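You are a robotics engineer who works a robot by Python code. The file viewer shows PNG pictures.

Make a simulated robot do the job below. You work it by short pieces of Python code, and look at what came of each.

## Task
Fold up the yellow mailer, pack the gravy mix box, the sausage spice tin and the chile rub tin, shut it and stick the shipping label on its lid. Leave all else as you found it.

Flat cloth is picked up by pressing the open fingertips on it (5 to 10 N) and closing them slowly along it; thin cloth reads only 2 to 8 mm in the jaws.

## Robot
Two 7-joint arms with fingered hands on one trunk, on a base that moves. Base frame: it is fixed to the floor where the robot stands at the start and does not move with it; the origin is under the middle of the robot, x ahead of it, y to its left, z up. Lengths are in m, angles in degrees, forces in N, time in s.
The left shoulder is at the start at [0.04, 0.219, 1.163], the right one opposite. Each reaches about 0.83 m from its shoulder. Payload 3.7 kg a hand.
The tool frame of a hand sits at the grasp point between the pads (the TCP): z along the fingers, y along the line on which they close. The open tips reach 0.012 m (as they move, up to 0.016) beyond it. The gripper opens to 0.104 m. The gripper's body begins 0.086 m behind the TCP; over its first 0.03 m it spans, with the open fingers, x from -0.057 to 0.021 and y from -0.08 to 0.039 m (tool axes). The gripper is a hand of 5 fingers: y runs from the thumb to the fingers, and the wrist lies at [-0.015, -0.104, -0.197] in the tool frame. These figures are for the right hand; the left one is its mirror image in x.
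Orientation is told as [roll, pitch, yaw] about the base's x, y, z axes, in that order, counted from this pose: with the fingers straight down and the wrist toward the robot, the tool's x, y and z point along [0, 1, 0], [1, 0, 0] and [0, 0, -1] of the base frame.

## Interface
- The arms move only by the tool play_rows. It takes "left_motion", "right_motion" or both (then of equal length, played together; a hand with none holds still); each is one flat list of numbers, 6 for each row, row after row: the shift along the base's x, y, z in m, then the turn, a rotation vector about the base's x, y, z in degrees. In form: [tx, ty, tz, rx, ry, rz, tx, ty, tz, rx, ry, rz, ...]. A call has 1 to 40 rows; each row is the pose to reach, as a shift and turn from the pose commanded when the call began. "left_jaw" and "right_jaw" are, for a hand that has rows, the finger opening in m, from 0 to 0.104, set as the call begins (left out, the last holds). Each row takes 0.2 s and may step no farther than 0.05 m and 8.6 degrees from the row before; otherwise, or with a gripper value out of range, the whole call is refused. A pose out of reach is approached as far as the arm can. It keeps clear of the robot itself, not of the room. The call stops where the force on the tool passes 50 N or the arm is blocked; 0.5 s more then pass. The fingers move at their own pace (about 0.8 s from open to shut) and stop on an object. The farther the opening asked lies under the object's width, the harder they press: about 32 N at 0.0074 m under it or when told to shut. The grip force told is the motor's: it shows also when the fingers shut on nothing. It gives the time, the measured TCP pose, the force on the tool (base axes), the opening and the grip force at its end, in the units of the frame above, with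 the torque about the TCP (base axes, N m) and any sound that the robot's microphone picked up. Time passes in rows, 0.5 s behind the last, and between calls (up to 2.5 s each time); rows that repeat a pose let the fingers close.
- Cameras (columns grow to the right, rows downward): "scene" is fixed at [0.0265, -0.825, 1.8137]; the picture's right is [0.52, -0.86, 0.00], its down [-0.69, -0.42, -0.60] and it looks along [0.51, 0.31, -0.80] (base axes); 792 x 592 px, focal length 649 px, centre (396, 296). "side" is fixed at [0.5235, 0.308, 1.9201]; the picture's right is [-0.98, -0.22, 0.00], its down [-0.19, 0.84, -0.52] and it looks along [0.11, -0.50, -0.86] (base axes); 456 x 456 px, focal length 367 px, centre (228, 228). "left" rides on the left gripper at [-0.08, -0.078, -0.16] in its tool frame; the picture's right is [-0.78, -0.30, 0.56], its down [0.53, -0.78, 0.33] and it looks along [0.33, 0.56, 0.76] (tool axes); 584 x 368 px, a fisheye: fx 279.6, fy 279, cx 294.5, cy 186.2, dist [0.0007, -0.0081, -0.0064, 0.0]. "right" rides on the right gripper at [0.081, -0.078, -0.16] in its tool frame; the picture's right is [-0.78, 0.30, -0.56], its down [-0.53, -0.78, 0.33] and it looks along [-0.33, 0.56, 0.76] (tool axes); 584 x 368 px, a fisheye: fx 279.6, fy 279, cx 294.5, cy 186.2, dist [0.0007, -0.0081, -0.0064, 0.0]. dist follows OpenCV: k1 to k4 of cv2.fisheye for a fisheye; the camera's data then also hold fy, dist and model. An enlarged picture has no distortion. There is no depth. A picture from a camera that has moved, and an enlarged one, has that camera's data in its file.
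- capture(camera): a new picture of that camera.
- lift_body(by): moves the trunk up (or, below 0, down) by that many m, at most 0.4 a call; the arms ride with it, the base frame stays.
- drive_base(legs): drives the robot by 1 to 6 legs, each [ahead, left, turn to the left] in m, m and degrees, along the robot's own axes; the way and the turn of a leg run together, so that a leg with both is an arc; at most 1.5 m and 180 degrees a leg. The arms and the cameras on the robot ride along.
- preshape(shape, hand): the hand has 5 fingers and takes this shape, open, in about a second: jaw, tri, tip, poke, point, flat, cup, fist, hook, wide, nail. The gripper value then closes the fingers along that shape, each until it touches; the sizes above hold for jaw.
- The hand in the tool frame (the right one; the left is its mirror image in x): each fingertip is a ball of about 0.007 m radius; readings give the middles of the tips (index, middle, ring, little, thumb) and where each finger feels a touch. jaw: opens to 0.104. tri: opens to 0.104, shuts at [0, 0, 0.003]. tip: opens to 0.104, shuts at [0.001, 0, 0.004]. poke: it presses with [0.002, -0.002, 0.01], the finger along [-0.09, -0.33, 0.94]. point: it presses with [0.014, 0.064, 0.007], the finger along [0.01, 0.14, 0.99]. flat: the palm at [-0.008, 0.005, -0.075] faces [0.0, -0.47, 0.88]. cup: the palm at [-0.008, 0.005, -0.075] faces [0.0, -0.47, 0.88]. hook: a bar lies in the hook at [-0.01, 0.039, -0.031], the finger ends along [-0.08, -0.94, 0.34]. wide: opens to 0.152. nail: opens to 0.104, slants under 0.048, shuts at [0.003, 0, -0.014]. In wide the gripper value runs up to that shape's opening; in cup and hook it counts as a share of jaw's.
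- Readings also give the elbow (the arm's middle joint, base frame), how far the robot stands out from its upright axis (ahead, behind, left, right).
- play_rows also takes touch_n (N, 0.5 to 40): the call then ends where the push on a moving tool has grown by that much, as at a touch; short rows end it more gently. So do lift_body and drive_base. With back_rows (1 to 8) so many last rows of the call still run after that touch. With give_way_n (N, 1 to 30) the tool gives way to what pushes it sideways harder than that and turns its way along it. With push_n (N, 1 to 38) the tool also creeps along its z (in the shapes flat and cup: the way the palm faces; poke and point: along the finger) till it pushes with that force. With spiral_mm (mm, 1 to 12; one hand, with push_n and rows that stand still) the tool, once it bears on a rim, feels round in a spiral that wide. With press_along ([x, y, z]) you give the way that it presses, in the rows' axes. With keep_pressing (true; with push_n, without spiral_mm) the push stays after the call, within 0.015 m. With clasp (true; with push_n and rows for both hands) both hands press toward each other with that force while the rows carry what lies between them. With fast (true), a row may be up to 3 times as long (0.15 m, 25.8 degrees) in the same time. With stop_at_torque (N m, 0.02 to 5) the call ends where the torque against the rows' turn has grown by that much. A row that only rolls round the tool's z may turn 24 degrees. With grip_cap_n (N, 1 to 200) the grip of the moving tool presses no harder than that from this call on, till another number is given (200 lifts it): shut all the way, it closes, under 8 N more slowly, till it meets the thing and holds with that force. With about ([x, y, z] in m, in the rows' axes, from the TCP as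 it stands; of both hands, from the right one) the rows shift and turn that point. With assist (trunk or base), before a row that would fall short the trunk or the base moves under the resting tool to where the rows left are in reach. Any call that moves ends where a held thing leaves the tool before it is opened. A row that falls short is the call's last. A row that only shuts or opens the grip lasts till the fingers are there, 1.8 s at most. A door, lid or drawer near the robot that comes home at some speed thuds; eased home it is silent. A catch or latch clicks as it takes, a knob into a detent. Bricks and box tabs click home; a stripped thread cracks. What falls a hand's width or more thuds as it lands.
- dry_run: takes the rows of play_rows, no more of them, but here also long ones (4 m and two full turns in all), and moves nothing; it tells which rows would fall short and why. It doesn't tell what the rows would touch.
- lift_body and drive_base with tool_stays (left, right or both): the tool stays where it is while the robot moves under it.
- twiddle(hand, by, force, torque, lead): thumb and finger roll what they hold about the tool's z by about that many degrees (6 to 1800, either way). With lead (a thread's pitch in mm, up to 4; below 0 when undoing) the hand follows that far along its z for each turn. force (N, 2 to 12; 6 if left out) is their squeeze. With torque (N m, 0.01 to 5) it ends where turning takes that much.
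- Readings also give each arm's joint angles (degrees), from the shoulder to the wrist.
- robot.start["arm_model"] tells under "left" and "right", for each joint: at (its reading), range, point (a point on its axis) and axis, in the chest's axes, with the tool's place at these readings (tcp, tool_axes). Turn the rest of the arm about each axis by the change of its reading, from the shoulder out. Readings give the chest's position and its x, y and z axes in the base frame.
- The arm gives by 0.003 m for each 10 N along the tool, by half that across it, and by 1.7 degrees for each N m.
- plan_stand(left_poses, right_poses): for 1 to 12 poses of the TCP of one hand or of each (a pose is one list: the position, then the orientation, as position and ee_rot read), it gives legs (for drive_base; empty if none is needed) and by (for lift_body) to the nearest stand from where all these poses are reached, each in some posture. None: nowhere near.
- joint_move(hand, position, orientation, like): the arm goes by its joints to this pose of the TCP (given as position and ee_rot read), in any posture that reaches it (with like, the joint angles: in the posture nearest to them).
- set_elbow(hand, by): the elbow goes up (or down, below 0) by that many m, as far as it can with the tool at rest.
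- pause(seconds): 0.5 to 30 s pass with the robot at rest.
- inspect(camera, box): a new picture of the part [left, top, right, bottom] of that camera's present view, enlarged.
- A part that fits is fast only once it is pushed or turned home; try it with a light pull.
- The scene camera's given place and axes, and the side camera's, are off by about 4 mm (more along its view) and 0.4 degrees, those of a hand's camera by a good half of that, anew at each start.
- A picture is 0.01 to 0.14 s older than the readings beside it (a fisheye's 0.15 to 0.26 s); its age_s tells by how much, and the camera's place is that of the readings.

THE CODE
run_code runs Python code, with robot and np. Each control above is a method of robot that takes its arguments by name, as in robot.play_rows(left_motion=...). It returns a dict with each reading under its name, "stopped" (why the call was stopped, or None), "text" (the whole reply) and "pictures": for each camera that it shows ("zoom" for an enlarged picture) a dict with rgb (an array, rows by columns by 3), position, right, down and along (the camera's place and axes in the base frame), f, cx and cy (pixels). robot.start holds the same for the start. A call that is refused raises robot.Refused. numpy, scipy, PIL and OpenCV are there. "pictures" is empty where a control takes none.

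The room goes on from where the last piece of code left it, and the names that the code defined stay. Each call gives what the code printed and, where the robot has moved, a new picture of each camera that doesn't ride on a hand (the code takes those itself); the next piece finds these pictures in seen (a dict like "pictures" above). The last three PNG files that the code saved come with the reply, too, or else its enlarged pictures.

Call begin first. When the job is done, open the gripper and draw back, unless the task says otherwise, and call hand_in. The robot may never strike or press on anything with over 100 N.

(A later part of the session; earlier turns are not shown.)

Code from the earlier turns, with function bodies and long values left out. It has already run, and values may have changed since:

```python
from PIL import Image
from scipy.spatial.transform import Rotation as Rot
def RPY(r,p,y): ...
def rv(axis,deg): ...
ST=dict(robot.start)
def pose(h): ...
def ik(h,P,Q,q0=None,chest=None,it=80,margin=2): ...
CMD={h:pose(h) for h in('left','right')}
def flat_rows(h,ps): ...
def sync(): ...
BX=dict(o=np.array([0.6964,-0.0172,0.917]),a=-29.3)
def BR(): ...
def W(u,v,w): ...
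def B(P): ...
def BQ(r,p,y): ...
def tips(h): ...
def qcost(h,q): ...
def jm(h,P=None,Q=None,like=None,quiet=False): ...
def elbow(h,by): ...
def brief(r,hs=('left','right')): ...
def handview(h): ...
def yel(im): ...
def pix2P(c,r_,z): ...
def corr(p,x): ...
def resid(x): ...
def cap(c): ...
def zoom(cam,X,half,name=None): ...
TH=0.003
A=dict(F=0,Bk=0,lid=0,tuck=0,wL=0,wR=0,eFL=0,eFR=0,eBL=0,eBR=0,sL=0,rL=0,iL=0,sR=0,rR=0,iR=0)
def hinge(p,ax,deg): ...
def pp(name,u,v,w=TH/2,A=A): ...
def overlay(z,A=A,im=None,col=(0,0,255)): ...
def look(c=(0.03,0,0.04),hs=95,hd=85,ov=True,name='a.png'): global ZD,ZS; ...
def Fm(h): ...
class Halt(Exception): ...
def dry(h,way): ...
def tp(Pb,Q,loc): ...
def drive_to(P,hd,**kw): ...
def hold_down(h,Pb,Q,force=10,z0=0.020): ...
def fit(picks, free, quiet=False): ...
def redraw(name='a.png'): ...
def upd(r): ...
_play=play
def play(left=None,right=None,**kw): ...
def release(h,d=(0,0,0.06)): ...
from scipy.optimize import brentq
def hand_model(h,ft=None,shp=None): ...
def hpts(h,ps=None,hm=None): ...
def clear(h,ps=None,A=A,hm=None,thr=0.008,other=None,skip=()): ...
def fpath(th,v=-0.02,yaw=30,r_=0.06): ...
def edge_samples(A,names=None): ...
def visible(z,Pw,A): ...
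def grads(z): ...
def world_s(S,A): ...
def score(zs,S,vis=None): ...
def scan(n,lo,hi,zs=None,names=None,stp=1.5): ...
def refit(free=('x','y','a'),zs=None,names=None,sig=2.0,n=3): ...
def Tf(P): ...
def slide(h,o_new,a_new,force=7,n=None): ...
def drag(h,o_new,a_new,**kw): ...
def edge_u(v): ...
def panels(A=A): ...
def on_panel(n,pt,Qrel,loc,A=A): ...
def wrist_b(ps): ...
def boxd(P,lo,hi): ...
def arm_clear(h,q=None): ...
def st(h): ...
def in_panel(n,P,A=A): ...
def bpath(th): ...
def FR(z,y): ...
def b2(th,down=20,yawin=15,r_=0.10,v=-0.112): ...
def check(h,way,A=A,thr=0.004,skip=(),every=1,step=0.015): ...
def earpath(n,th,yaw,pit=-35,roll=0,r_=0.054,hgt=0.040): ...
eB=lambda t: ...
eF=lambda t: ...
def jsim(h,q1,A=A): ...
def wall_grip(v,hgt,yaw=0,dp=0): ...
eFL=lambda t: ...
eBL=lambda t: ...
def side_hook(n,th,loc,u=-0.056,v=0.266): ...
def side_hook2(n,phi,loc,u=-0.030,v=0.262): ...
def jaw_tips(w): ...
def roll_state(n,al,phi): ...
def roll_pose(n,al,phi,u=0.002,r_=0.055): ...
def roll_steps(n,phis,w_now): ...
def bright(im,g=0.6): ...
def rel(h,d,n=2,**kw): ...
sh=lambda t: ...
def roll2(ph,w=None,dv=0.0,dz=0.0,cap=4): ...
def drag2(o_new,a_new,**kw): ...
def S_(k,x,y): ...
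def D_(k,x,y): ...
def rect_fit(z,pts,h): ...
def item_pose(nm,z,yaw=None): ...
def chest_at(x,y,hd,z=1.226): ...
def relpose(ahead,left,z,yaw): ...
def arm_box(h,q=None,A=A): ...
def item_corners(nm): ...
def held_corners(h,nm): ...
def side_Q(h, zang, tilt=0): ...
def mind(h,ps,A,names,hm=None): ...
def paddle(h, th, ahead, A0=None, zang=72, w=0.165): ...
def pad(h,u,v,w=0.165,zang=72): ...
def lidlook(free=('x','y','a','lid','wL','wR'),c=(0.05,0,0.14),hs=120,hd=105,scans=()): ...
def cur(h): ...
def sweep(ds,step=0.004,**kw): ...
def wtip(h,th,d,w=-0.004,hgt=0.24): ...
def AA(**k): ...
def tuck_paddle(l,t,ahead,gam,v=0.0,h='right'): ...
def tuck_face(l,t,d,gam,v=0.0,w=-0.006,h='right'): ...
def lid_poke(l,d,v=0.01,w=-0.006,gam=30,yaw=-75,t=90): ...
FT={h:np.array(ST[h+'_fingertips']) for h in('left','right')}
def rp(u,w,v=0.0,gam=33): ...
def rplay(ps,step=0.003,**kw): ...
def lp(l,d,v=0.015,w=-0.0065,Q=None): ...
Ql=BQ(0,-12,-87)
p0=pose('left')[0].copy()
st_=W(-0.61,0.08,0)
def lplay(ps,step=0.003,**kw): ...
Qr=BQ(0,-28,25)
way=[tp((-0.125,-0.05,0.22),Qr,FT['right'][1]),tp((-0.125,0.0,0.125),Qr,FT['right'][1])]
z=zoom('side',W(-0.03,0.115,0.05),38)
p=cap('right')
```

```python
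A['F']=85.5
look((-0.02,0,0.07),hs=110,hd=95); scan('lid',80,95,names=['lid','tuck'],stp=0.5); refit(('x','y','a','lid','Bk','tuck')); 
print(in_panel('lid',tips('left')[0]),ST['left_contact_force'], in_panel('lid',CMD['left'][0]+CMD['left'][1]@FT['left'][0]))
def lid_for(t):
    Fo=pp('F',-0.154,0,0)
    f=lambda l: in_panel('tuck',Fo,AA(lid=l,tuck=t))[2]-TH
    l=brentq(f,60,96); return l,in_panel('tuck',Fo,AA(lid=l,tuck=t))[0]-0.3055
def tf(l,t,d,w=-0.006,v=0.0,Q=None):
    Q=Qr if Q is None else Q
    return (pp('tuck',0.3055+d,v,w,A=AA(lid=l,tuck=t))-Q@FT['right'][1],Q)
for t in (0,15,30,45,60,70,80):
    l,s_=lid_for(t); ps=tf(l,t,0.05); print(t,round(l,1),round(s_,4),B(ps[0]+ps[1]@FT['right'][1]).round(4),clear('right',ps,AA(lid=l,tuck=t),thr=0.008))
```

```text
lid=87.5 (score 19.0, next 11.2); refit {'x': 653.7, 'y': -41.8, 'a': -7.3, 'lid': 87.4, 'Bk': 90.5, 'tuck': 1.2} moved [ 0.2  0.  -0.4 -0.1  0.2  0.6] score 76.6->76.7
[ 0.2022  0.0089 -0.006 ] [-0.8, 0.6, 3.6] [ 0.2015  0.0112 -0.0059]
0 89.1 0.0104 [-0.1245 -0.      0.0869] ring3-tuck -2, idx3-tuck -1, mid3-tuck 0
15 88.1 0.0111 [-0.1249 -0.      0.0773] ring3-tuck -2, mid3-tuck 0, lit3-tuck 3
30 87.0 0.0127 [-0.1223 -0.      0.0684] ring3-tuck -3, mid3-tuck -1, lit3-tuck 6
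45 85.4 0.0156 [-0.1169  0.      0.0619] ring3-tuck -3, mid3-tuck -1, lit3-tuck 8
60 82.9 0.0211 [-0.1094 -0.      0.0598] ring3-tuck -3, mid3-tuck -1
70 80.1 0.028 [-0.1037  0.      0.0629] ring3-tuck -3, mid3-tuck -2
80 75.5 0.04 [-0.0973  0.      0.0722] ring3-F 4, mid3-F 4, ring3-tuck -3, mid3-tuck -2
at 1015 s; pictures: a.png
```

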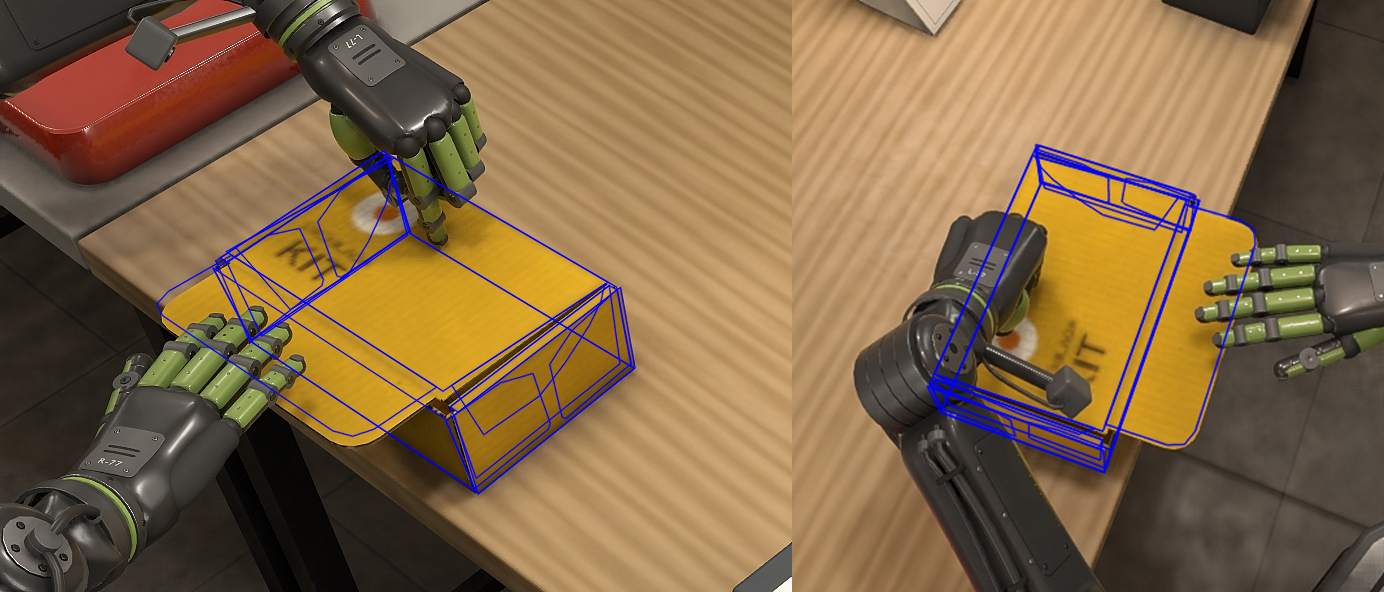

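```python
def both(seq,nrow=5,**kw):
    # seq: list of (left pose, right pose); equal rows for each leg
    L=[];R=[];pl,pr=CMD['left'],CMD['right']
    for a,b in seq:
        for h,p0,p1,o in(('left',pl,a,L),('right',pr,b,R)):
            w=Rot.from_matrix(p1[1]@p0[1].T).as_rotvec()
            o+=[(p0[0]+(p1[0]-p0[0])*i/nrow,Rot.from_rotvec(w*i/nrow).as_matrix()@p0[1]) for i in range(1,nrow+1)]
        pl,pr=a,b
    r=upd(robot.play_rows(left_motion=flat_rows('left',L),right_motion=flat_rows('right',R),**kw))
    if r['stopped']: sync()
    else: CMD['left'],CMD['right']=L[-1],R[-1]
    brief(r,['left','right']); return r
r=play(right=[tf(87.4,0,0.05,w=-0.012)],step=0.008)
seq=[(lp(lid_for(t)[0],0.048,v=0.011,w=-0.006),tf(lid_for(t)[0],t,0.05,w=-0.006)) for t in (0,15,30,45)]
r=both(seq,4)
A['lid']=85;A['tuck']=42
look((-0.02,0,0.07),hs=110,hd=95); scan('tuck',0,70); refit(('x','y','a','lid','tuck')); redraw()
print(np.array([in_panel('tuck',t) for t in tips('right')]).round(4)[:3],in_panel('lid',tips('left')[0]))
```

```text
R p[0.449, -0.0397, 0.932] r[0.0, -27.9, 17.8] F[-0.3, -0.3, -0.2] w0.0961 g0.0 
L p[0.6864, -0.0336, 0.9911] r[0.1, -12.1, -94.4] F[-0.5, -0.4, 0.6] w0.0003 g0.0 touch=[[-0.0045, 0.0068, 0.0121], None, None, None, None] R p[0.4547, -0.0424, 0.8988] r[-0.6, -29.7, 18.5] F[-2.9, -0.2, 6.5] w0.0003 g0.0 touch=[None, [-0.0123, 0.106, -0.015], [-0.033, 0.097, -0.0189], None, None] 
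tuck=36.0 (score 6.5, next 5.9); refit {'x': 654.5, 'y': -41.8, 'a': -7.1, 'lid': 87.5, 'tuck': 27.3} moved [ 0.8 -0.   0.4  2.5 -8.7] score 68.4->74.4
[[ 0.3717  0.0153 -0.008 ]
 [ 0.3528  0.0019 -0.0042]
 [ 0.3522 -0.0227 -0.0025]] [ 0.2026  0.0077 -0.0062]
at 1020 s; pictures: scene, side, a.png
```

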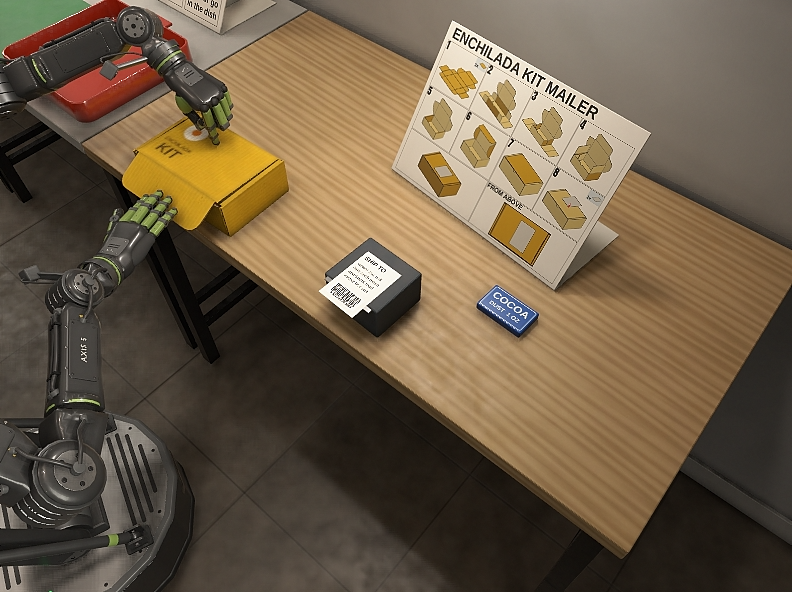

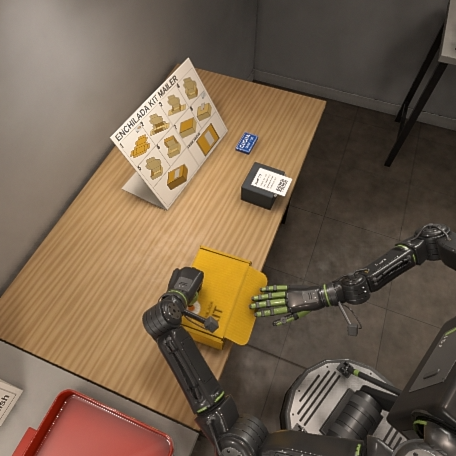

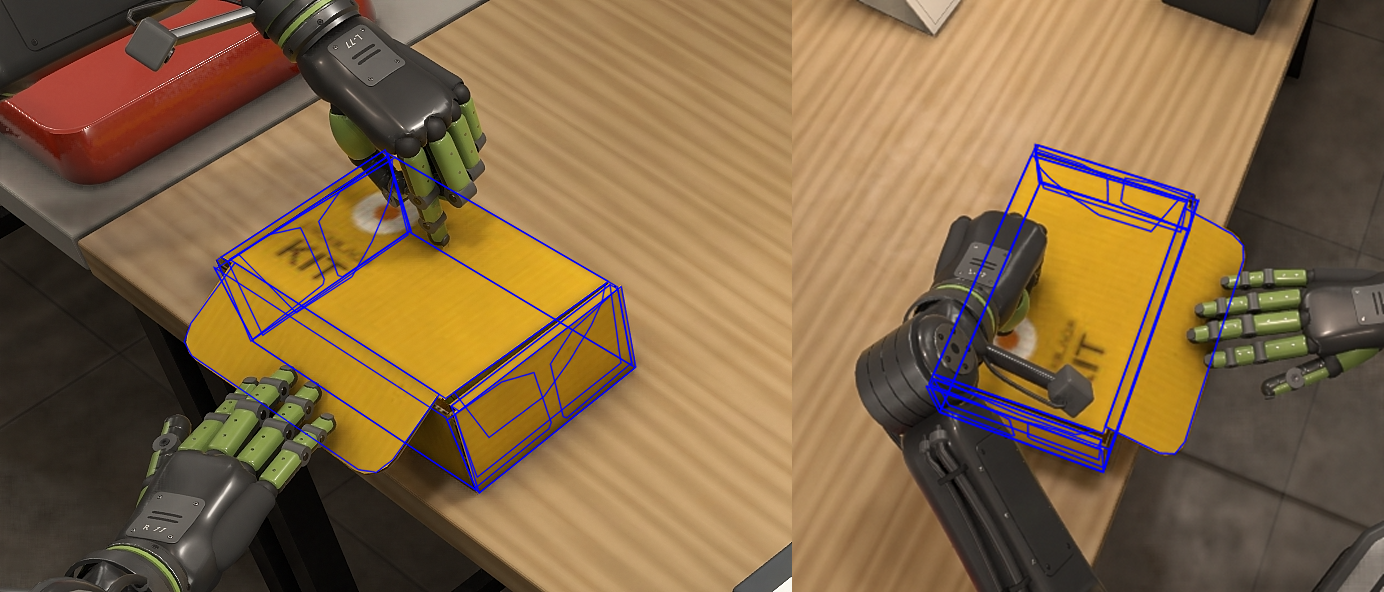

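```python
r=lplay([lp(87.5,0.048,v=0.005,w=-0.013),lp(87.5,0.017,v=0.005,w=-0.013),lp(87.5,0.017,v=0.005,w=-0.007)],step=0.006)
r=upd(robot.play_rows(left_motion=[0.0]*6*8,push_n=6,keep_pressing=True,press_along=[0,0,-1])); brief(r,['left','right'])
print(in_panel('lid',tips('left')[0]))
look((-0.02,0,0.07),hs=110,hd=95); refit(('x','y','a','lid','tuck')); redraw()
```

```text
L p[0.7171, -0.0416, 0.9914] r[0.1, -12.1, -94.4] F[-0.4, 0.3, 0.1] w0.0003 g0.0 
L p[0.7171, -0.0416, 0.991] r[0.0, -12.1, -94.2] F[0.9, 0.4, 6.0] w0.0003 g0.0 touch=[[-0.0058, 0.004, 0.0112], None, None, None, None] R p[0.455, -0.0425, 0.8972] r[-0.5, -29.5, 18.5] F[-1.6, 1.1, 5.5] w0.0003 g0.1 touch=[None, [-0.0121, 0.1063, -0.0139], [-0.0341, 0.0968, -0.0184], None, None] 
[ 0.171   0.0073 -0.008 ]
refit {'x': 654.5, 'y': -41.8, 'a': -7.1, 'lid': 87.5, 'tuck': 29.3} moved [ 0.   0.  -0.  -0.   2.1] score 84.0->84.2
at 1024 s; pictures: scene, side, a.png
```

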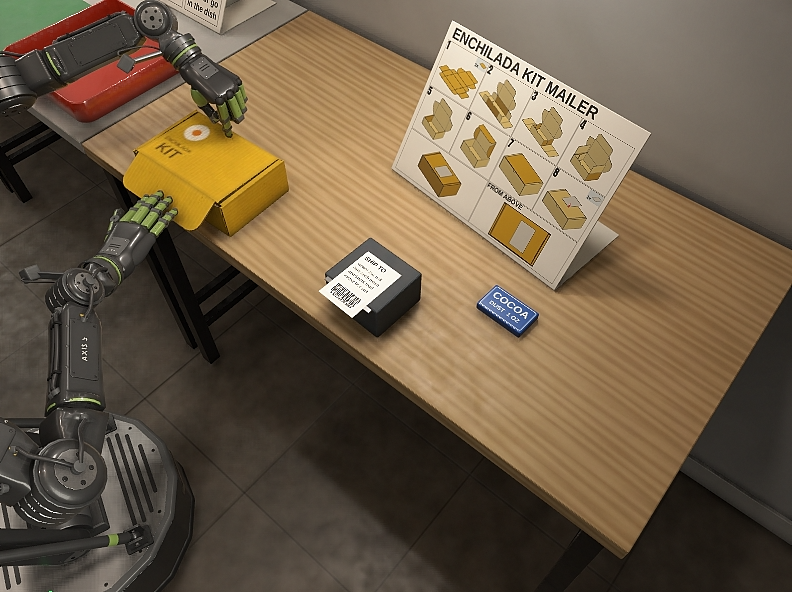

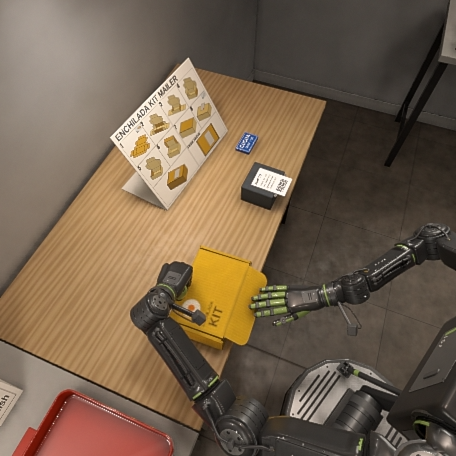

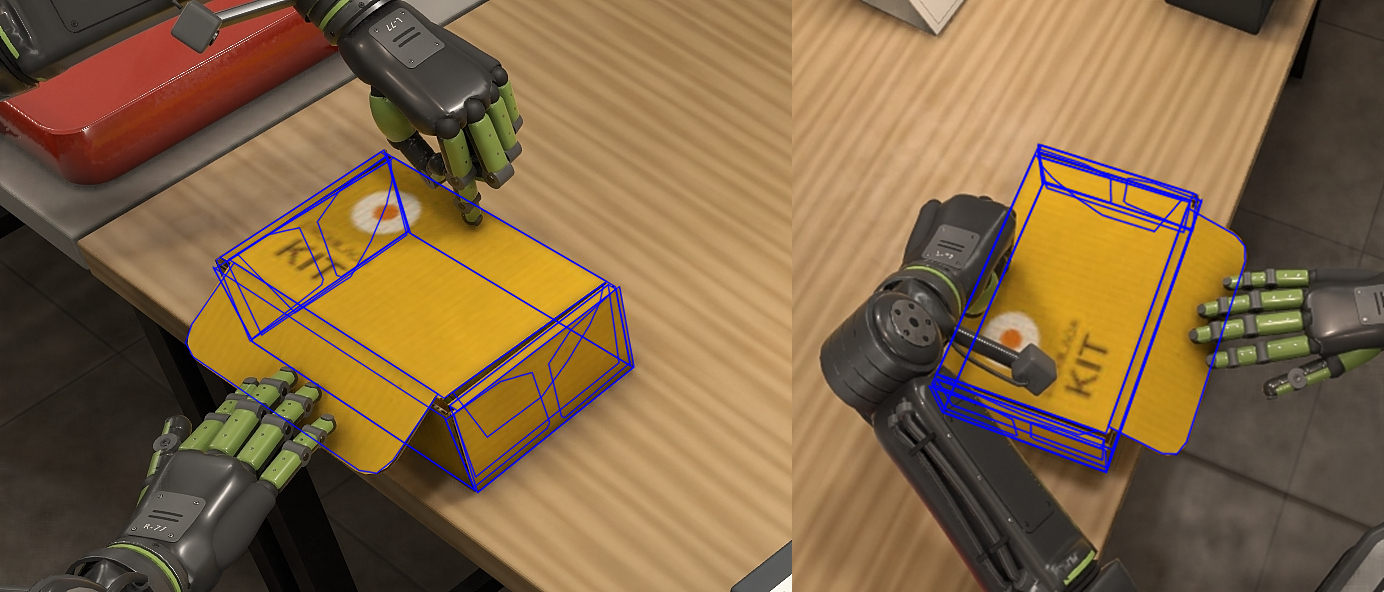

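```python
def tlook(tl=(20,110),ll=(55,95),free=('x','y','a','lid','tuck','F')):
    look((-0.02,0,0.08),hs=110,hd=95)
    scan('lid',*ll,names=['lid','wR'],stp=1); scan('tuck',*tl); refit(free); redraw()
    print(np.array([in_panel('tuck',t) for t in tips('right')]).round(4)[:3],in_panel('lid',tips('left')[0]),'L',ST['left_contact_force'],ST.get('left_still pressing with'))
r=rplay([tf(lid_for(45)[0],45,0.048,w=0.0),tf(lid_for(62)[0],62,0.048,w=-0.002)])
tlook(free=('x','y','a','lid','tuck'))
```

```text
R p[0.4687, -0.045, 0.8927] r[-0.4, -29.1, 18.3] F[-4.2, 0.5, 3.2] w0.0003 g0.0 touch=[None, [-0.0123, 0.1062, -0.0124], [-0.0335, 0.0974, -0.0178], None, None] 
lid=84.0 (score 12.9, next 9.8); tuck=51.5 (score 7.4, next 6.0); refit {'x': 661.5, 'y': -42.7, 'a': -6.5, 'lid': 87.7, 'tuck': 40.4} moved [  7.   -0.9   2.    3.7 -11.1] score 60.6->81.2
[[ 0.3666  0.0161 -0.0148]
 [ 0.3493  0.0016 -0.0037]
 [ 0.3476 -0.0227 -0.0032]] [ 0.1782  0.006  -0.0047] L [1.4, -0.4, 5.0] 6
at 1025 s; pictures: scene, side, a.png
```

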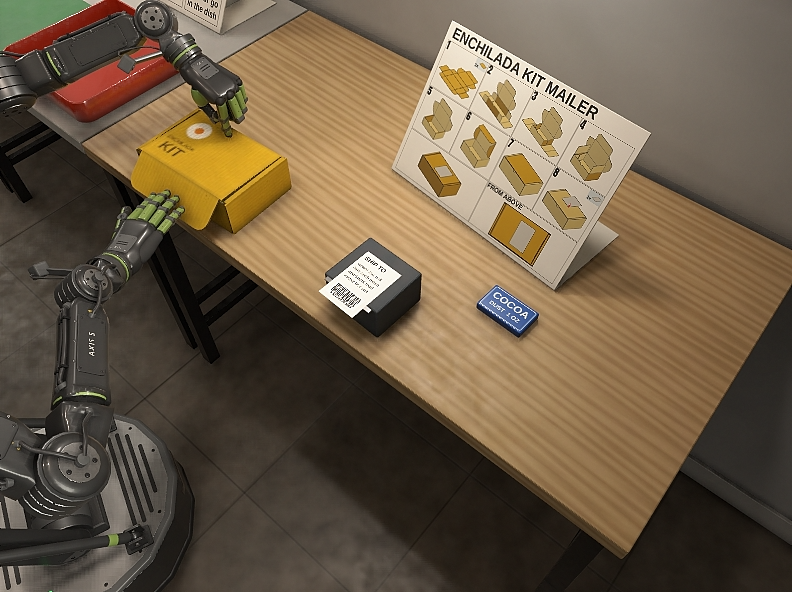

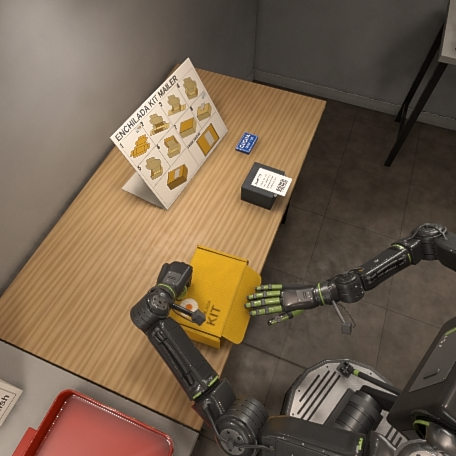

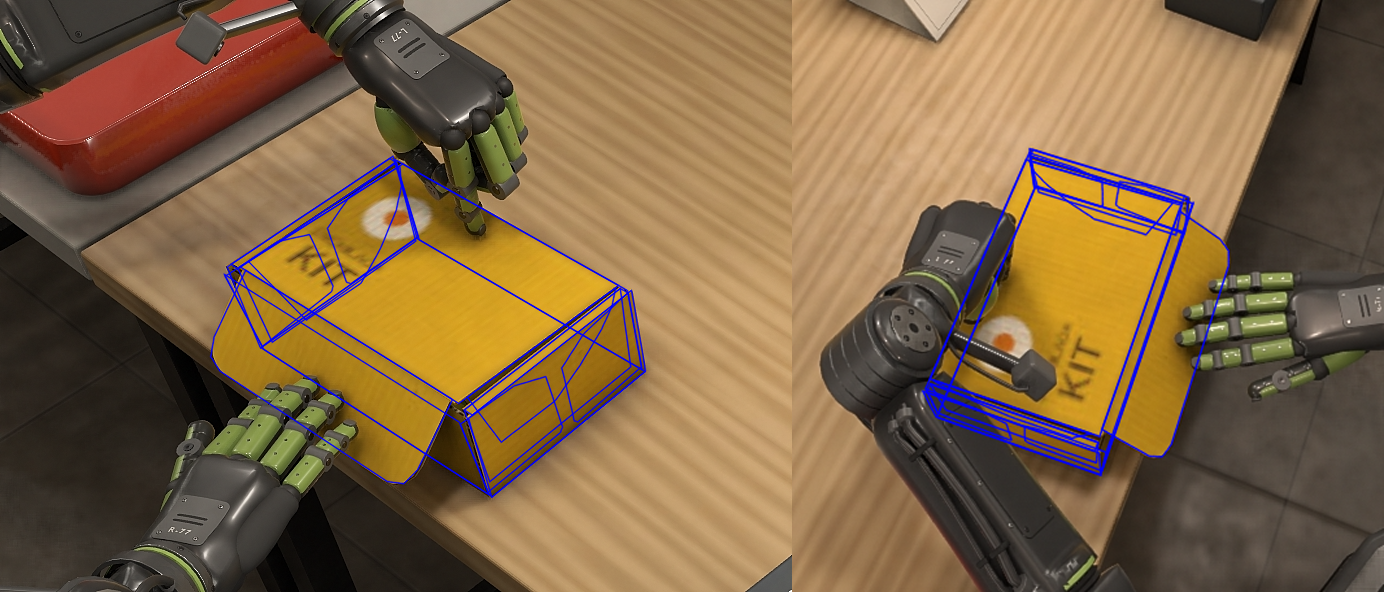

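```python
r=upd(robot.play_rows(left_motion=[0,0,0.006,0,0,0, 0,0,0.012,0,0,0, 0,0,0.015,0,0,0])); CMD['left']=(pose('left')[0],Ql); brief(r,['left','right'])
Ql=BQ(0,-12,-87)
r=lplay([tp((0.115,0.003,0.10),Ql,FT['left'][0])],step=0.012)
tlook(free=('x','y','a','lid','tuck'),tl=(10,70),ll=(70,95))
way=[tp((0.105,0.003,0.10),Ql,FT['left'][0]),tp((0.105,0.003,0.058),Ql,FT['left'][0]),tp((0.087,0.003,0.058),Ql,FT['left'][0])]
check('left',way,thr=0.008); dry('left',way)
print(clear('left',way[-1],AA(lid=58,tuck=90),thr=0.015))
```

```text
L p[0.7186, -0.0433, 1.0008] r[0.0, -11.9, -94.3] F[0.6, 0.2, -0.4] w0.0003 g0.1 R p[0.4695, -0.0455, 0.8924] r[-0.2, -28.9, 18.3] F[-0.8, 0.4, 3.9] w0.0003 g0.1 touch=[None, [-0.0119, 0.1062, -0.0131], [-0.0349, 0.0968, -0.0181], None, None] 
OFF left 0.009 1.2
L p[0.7705, -0.0512, 1.0009] r[0.0, -11.8, -92.3] F[-0.2, 0.0, -0.2] w0.0003 g0.1  | left hand out of reach, approached as far as the arm can: row 6 (row 6: the arm is stretched; short by 0.008 m and 0.0 degrees)
lid=87.0 (score 12.6, next 10.0); tuck=44.5 (score 5.6, next 3.9); refit {'x': 669.1, 'y': -42.6, 'a': -6.1, 'lid': 88.0, 'tuck': 34.0} moved [  7.6   0.1   1.1   1.  -10.5] score 56.2->79.4
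[[ 0.3695  0.0164 -0.0143]
 [ 0.353  -0.0004 -0.0039]
 [ 0.3539 -0.0243 -0.0021]] [ 0.1315  0.0018 -0.0193] L [-0.2, 0.0, -0.2] 6
  row 0 / 6  IK!
  row 1 / 6  IK!
  row 2 / 6  IK!
  row 3 / 6  IK!
  row 4 / 6 th2-Bk 4, th3-Bk 5, th2-lid 5, th3-lid 7 IK!
  row 5 / 6 th2-Bk -5, th3-Bk -4, idx2-Bk 0, th2-lid -4, th3-lid -2, idx2-lid 1 IK!
  obst {} q end [ 80.  12. -40.   4.  91. -73. -85.]
every row is in reach
left fingertips at the last pose, as now bent (base frame): [[0.748, -0.047, 0.958], [0.76, -0.033, 1.006], [0.776, -0.029, 1.013], [0.788, -0.028, 1.019], [0.744, -0.035, 1.0]]
th2-Bk -5, th3-Bk -4, idx2-Bk 0, th2-lid -4, th3-lid -3, idx2-lid 0
at 1028 s; pictures: scene, side, a.png
```

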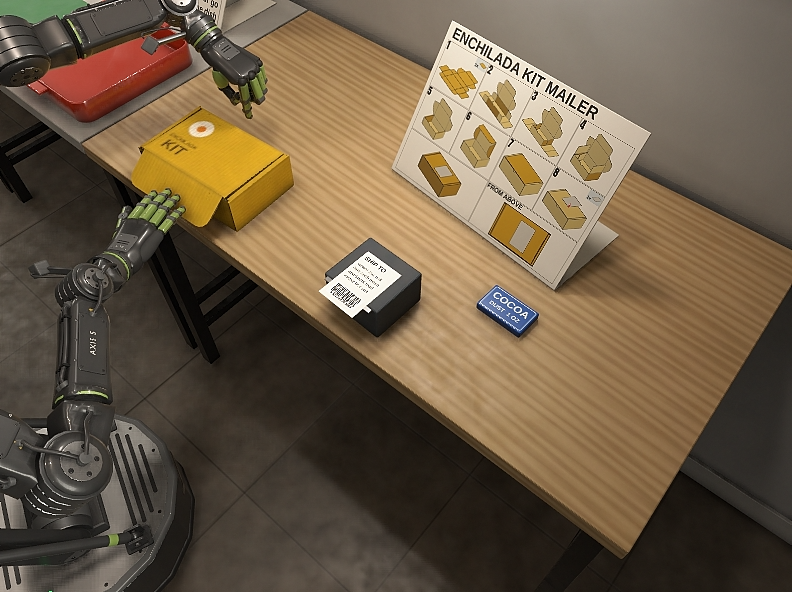

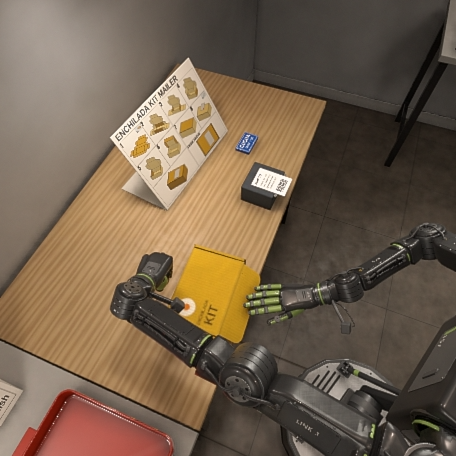

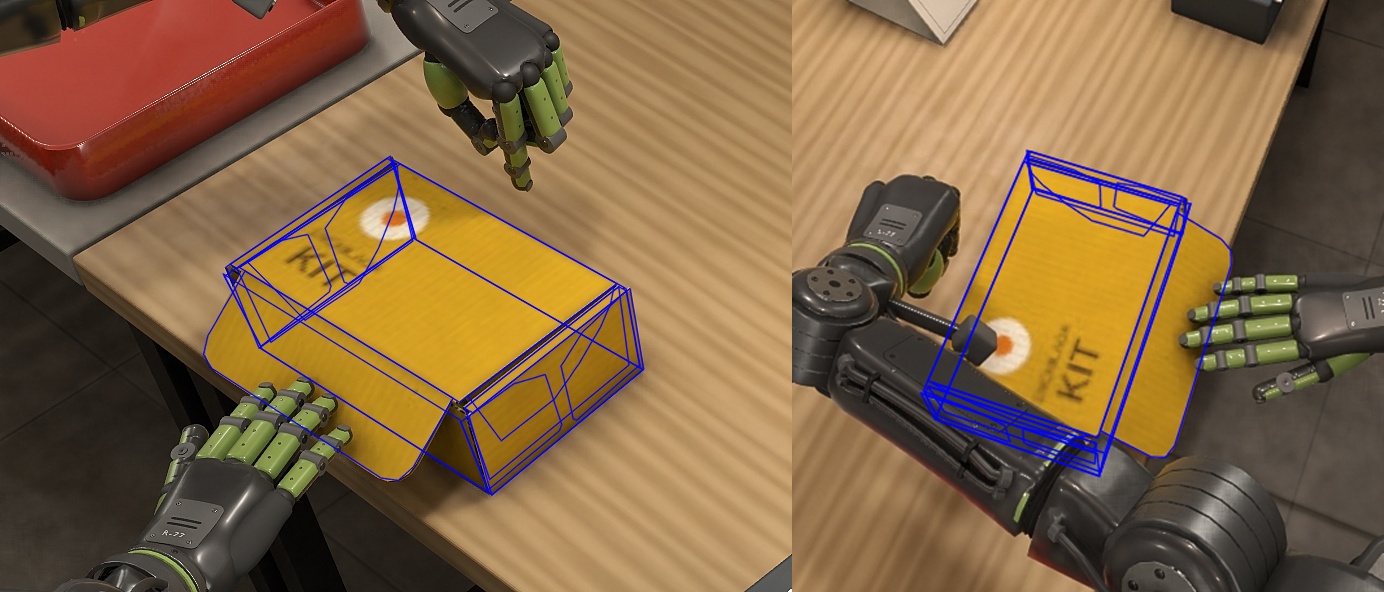

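```python
print(ST['left_joint angles'],ST['right_joint angles'])
CMDR=CMD['right']; sync(); 
r=lplay([(pose('left')[0]+BR()@[-0.012,0.01,0.0],pose('left')[1])])
pr0=pose('right')[0].copy()
x,y,h=ST['robot x, y, heading']; P=np.array([x,y,0])+BR()@[0.05,0,0]
drive_to(P[:2],h,tool_stays='both')
print(pose('right')[0]-pr0,ST['right_contact_force'],ST['left_joint angles'],ST['right_joint angles'])
tlook(free=('x','y','a','lid','tuck'),tl=(10,70),ll=(70,95))
for gam,yaw,w_ in ((12,-87,0.062),(5,-87,0.064),(0,-80,0.066),(0,-70,0.066),(10,-95,0.062)):
    ps=tp((0.087,0.003,w_),BQ(0,-gam,yaw),FT['left'][0]); q,e=ik('left',*ps)
    print(gam,yaw,q.round(),round(e,4),clear('left',ps,AA(lid=58,tuck=90),thr=0.012))
```

```text
[82.1, 13.4, -34.1, 7.5, 83.2, -75.0, -78.9] [38.3, 30.9, -73.8, 113.8, 4.0, -38.5, 45.7]
L p[0.7597, -0.0394, 1.002] r[-0.1, -11.8, -92.3] F[-0.9, 0.1, -0.6] w0.0003 g0.1 
base [0.1231, 0.1097, -30.0] boxframe [-0.5591  0.0931] None [0.1203, 0.1082, 1.2266]
[-0.0001 -0.0003  0.0006] [-1.7, -0.2, 2.0] [60.5, 29.4, -34.2, 60.5, 83.5, -75.2, -50.4] [31.9, 35.8, -73.0, 122.7, -1.0, -41.3, 46.5]
lid=87.0 (score 20.7, next 14.4); tuck=38.5 (score 9.8, next 8.2); refit {'x': 671.1, 'y': -42.8, 'a': -6.2, 'lid': 88.0, 'tuck': 33.4} moved [ 2.  -0.3 -0.2  1.  -5.1] score 93.0->97.4
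[[ 0.3706  0.0164 -0.0144]
 [ 0.3553  0.0012 -0.0042]
 [ 0.3555 -0.0232 -0.0042]] [ 0.146   0.0124 -0.02  ] L [0.1, -0.2, -0.3] 6
12 -87 [ 59.  27. -35.  55.  83. -72. -56.] 0.0 th2-Bk -3, th3-Bk -1, idx2-Bk 0, th2-lid -3, th3-lid -2, idx2-lid 1
5 -87 [ 63.  25. -39.  53.  79. -75. -52.] 0.0001 idx2-Bk 0, idx3-Bk 1, th2-Bk 2, th2-lid 1, idx2-lid 1, idx3-lid 2
0 -80 [ 64.  25. -42.  57.  73. -75. -40.] 0.0002 idx2-Bk 1, idx3-Bk 2, th2-Bk 5, idx2-lid 2, idx3-lid 3, th2-lid 3
0 -70 [ 62.  28. -43.  64.  68. -72. -26.] 0.0 idx2-Bk 2, idx3-Bk 3, th2-Bk 5, th2-lid 1, idx2-lid 2, th3-lid 3
10 -95 [ 64.  23. -36.  45.  85. -78. -66.] 0.0003 idx2-Bk 0, th2-Bk 0, idx3-Bk 1, th2-lid 0, idx2-lid 0, th3-lid 2
at 1033 s; pictures: scene, side, a.png
```

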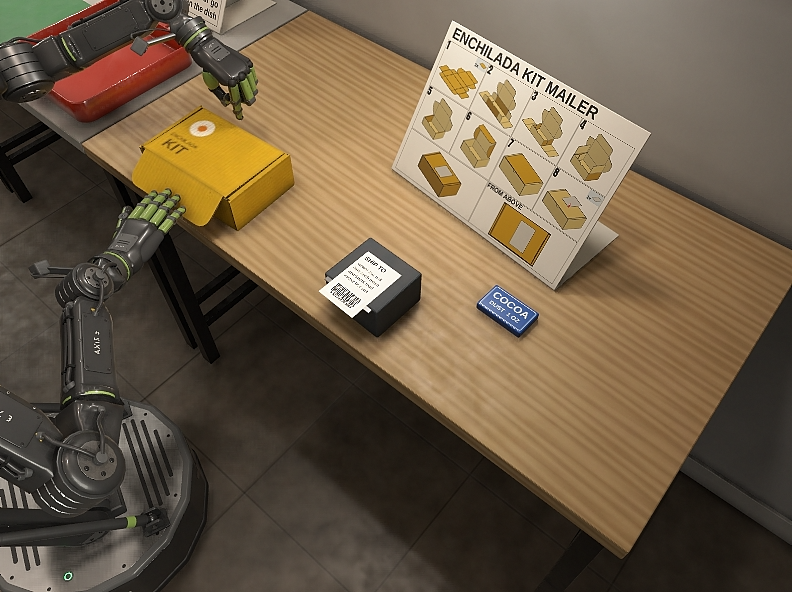

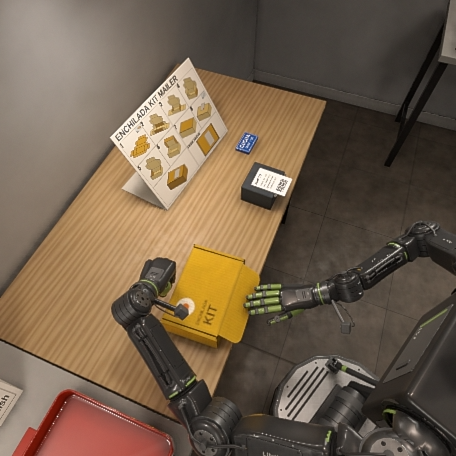

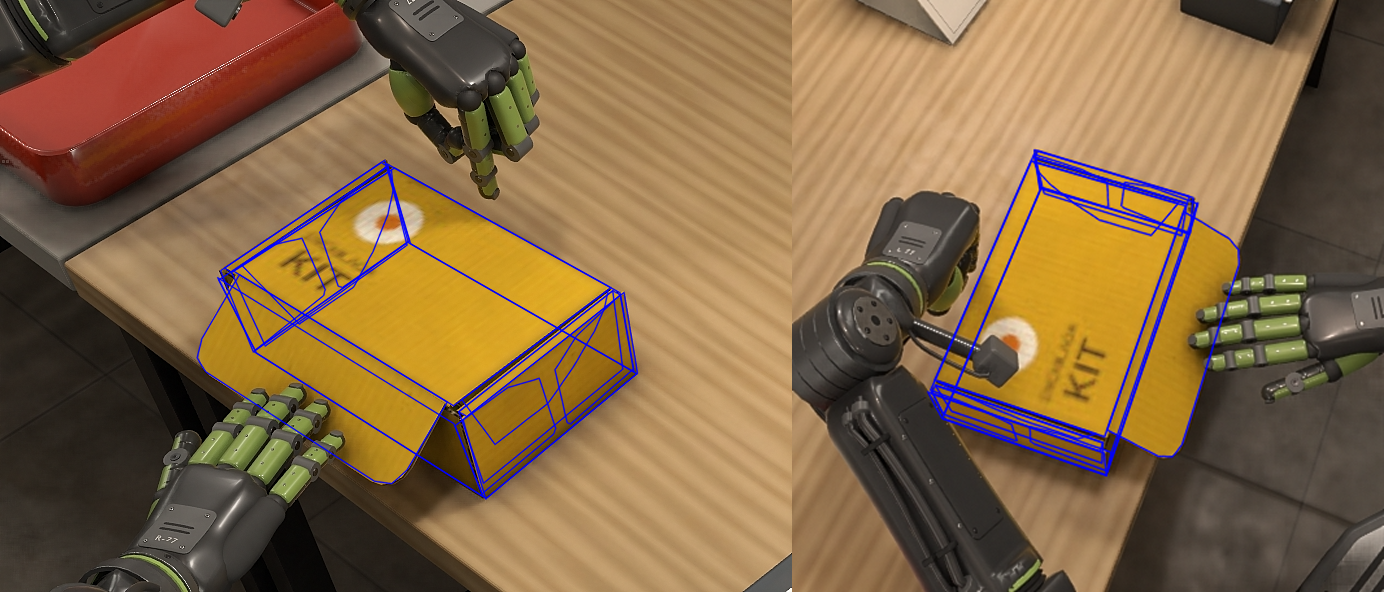

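```python
Qb=BR()@rv([0,1,0],8)@RPY(0,-2,-84)
print((BR().T@Qb)[:,2])
way=[tp((0.10,-0.006,0.10),Qb,FT['left'][0]),tp((0.098,-0.006,0.060),Qb,FT['left'][0]),tp((0.086,-0.006,0.060),Qb,FT['left'][0])]
print(clear('left',way[-1],AA(lid=58,tuck=90),thr=0.012)); q,e=ik('left',*way[-1]); print(q.round(),e)
r=play(left=way[:2],step=0.01)
r=lplay([tp((0.083,-0.006,0.060),Qb,FT['left'][0])],step=0.002)
print(B(tips('left')[0]),ST['right_contact_force'])
tlook(free=('x','y','a','lid','tuck'),tl=(10,70),ll=(70,95))
```

```text
[-0.1355 -0.0347 -0.9902]
th2-Bk 0, idx2-Bk 2, idx3-Bk 2, th2-lid 0, th3-lid 1, idx2-lid 3
[ 69.  19. -41.  39.  79. -79. -51.] 4.9423685329398324e-05
L p[0.7713, -0.0587, 0.9631] r[-8.0, -1.2, -90.0] F[-0.9, 0.2, -0.2] w0.0003 g0.0 
L p[0.7565, -0.0556, 0.9614] r[-8.0, -1.2, -90.0] F[1.1, 0.0, 0.3] w0.0003 g0.0 touch=[[-0.0078, -0.0008, 0.0036], None, None, None, None] 
[ 0.084  -0.0036  0.059 ] [-1.5, -0.2, 0.8]
lid=88.0 (score 19.0, next 13.4); tuck=31.0 (score 9.6, next 8.3); refit {'x': 671.6, 'y': -42.7, 'a': -6.1, 'lid': 88.1, 'tuck': 30.0} moved [ 0.5  0.1  0.4  0.1 -1. ] score 85.1->85.5
[[ 0.3737  0.016  -0.0116]
 [ 0.3548 -0.0007 -0.0065]
 [ 0.3561 -0.0233 -0.0036]] [ 0.1469 -0.004   0.0203] L [1.1, 0.0, 0.3] 6
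at 1038 s; pictures: scene, side, a.png
```

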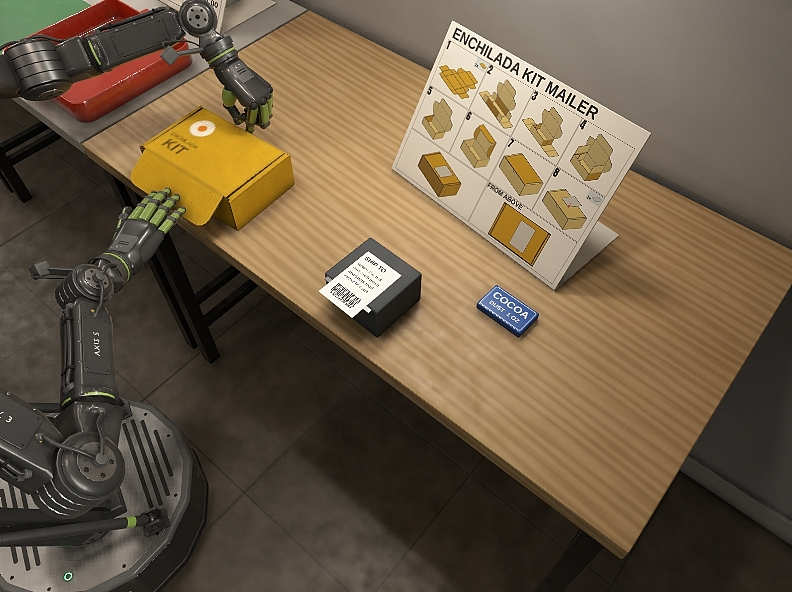

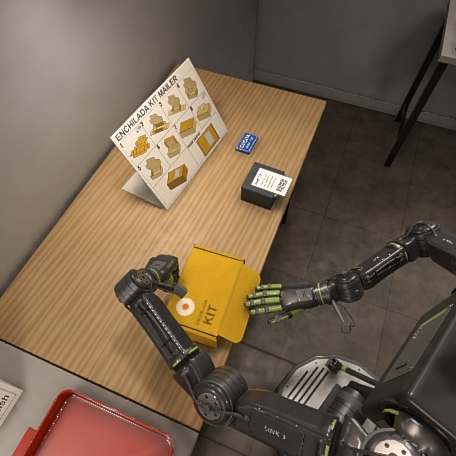

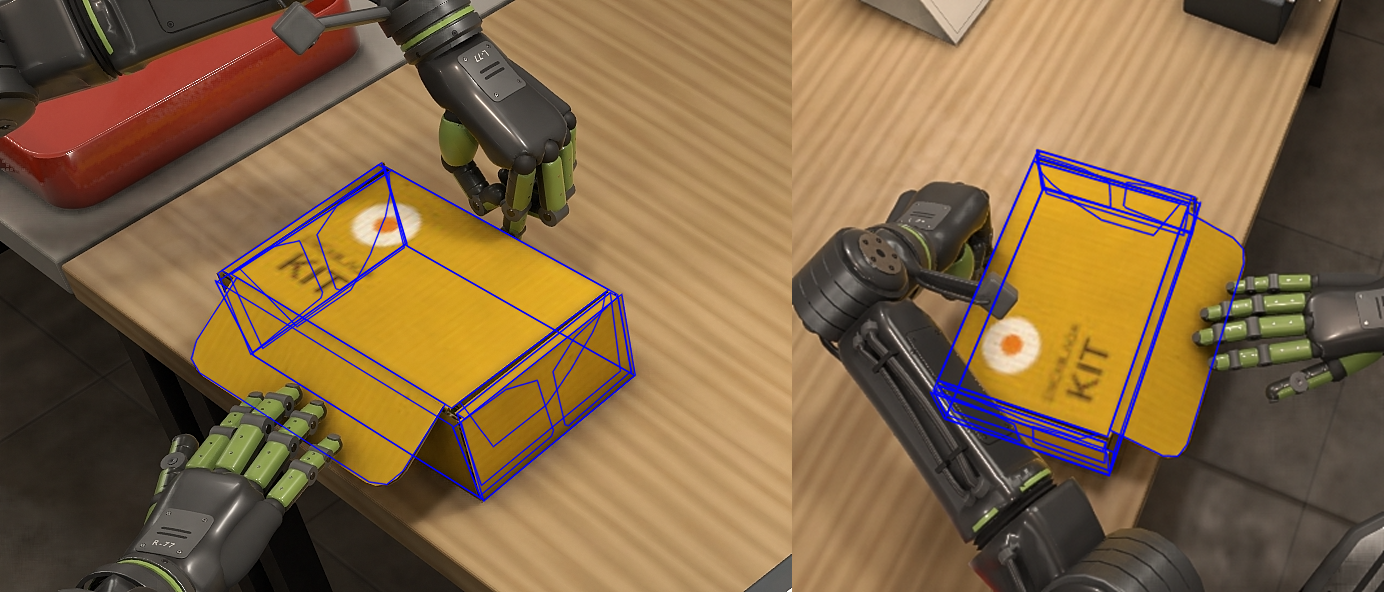

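```python
z=zoom('scene',W(-0.07,-0.115,0.06),30); 
ims=[]
for f_ in (86,90): A['F']=f_; ims.append(overlay(z))
Image.fromarray(np.hstack([z['rgb'][:,150:650]]+[i[:,150:650] for i in ims])).save('b.png')
A['F']=88
Qr=CMD['right'][1]
print(in_panel('tuck',CMD['right'][0]+Qr@FT['right'][1]))
Qr=BQ(0,-28,24)
way=[tf(lid_for(t)[0],t,0.046,w=-0.002) for t in (45,55,66)]
print([B(P+Q@FT['right'][1]).round(4) for P,Q in way],[round(lid_for(t)[0],1) for t in (45,55,66)])
r=rplay(way)
tlook(free=('x','y','a','lid','tuck'),tl=(40,90),ll=(70,95))
```

```text
[ 0.3562  0.0001 -0.0023]
[array([-0.111 ,  0.    ,  0.0584]), array([-0.106,  0.   ,  0.056]), array([-0.0999, -0.    ,  0.0566])] [86.4, 85.2, 83.3]
R p[0.4884, -0.0461, 0.891] r[-0.5, -29.4, 18.5] F[-7.7, 1.0, 2.7] w0.0003 g0.0 touch=[None, [-0.0117, 0.106, -0.0138], [-0.0331, 0.098, -0.0194], None, None] 
lid=87.0 (score 20.4, next 12.7); tuck=50.5 (score 11.8, next 8.7); refit {'x': 673.7, 'y': -42.7, 'a': -6.3, 'lid': 87.9, 'tuck': 47.6} moved [ 2.1 -0.  -0.7  0.9 -2.9] score 85.2->89.4
[[ 0.3551  0.0173 -0.0184]
 [ 0.3429  0.0024 -0.0038]
 [ 0.3427 -0.0211 -0.0036]] [ 0.1488 -0.0044  0.0186] L [5.4, 0.1, -0.1] 6
at 1040 s; pictures: scene, side, b.png, a.png
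```

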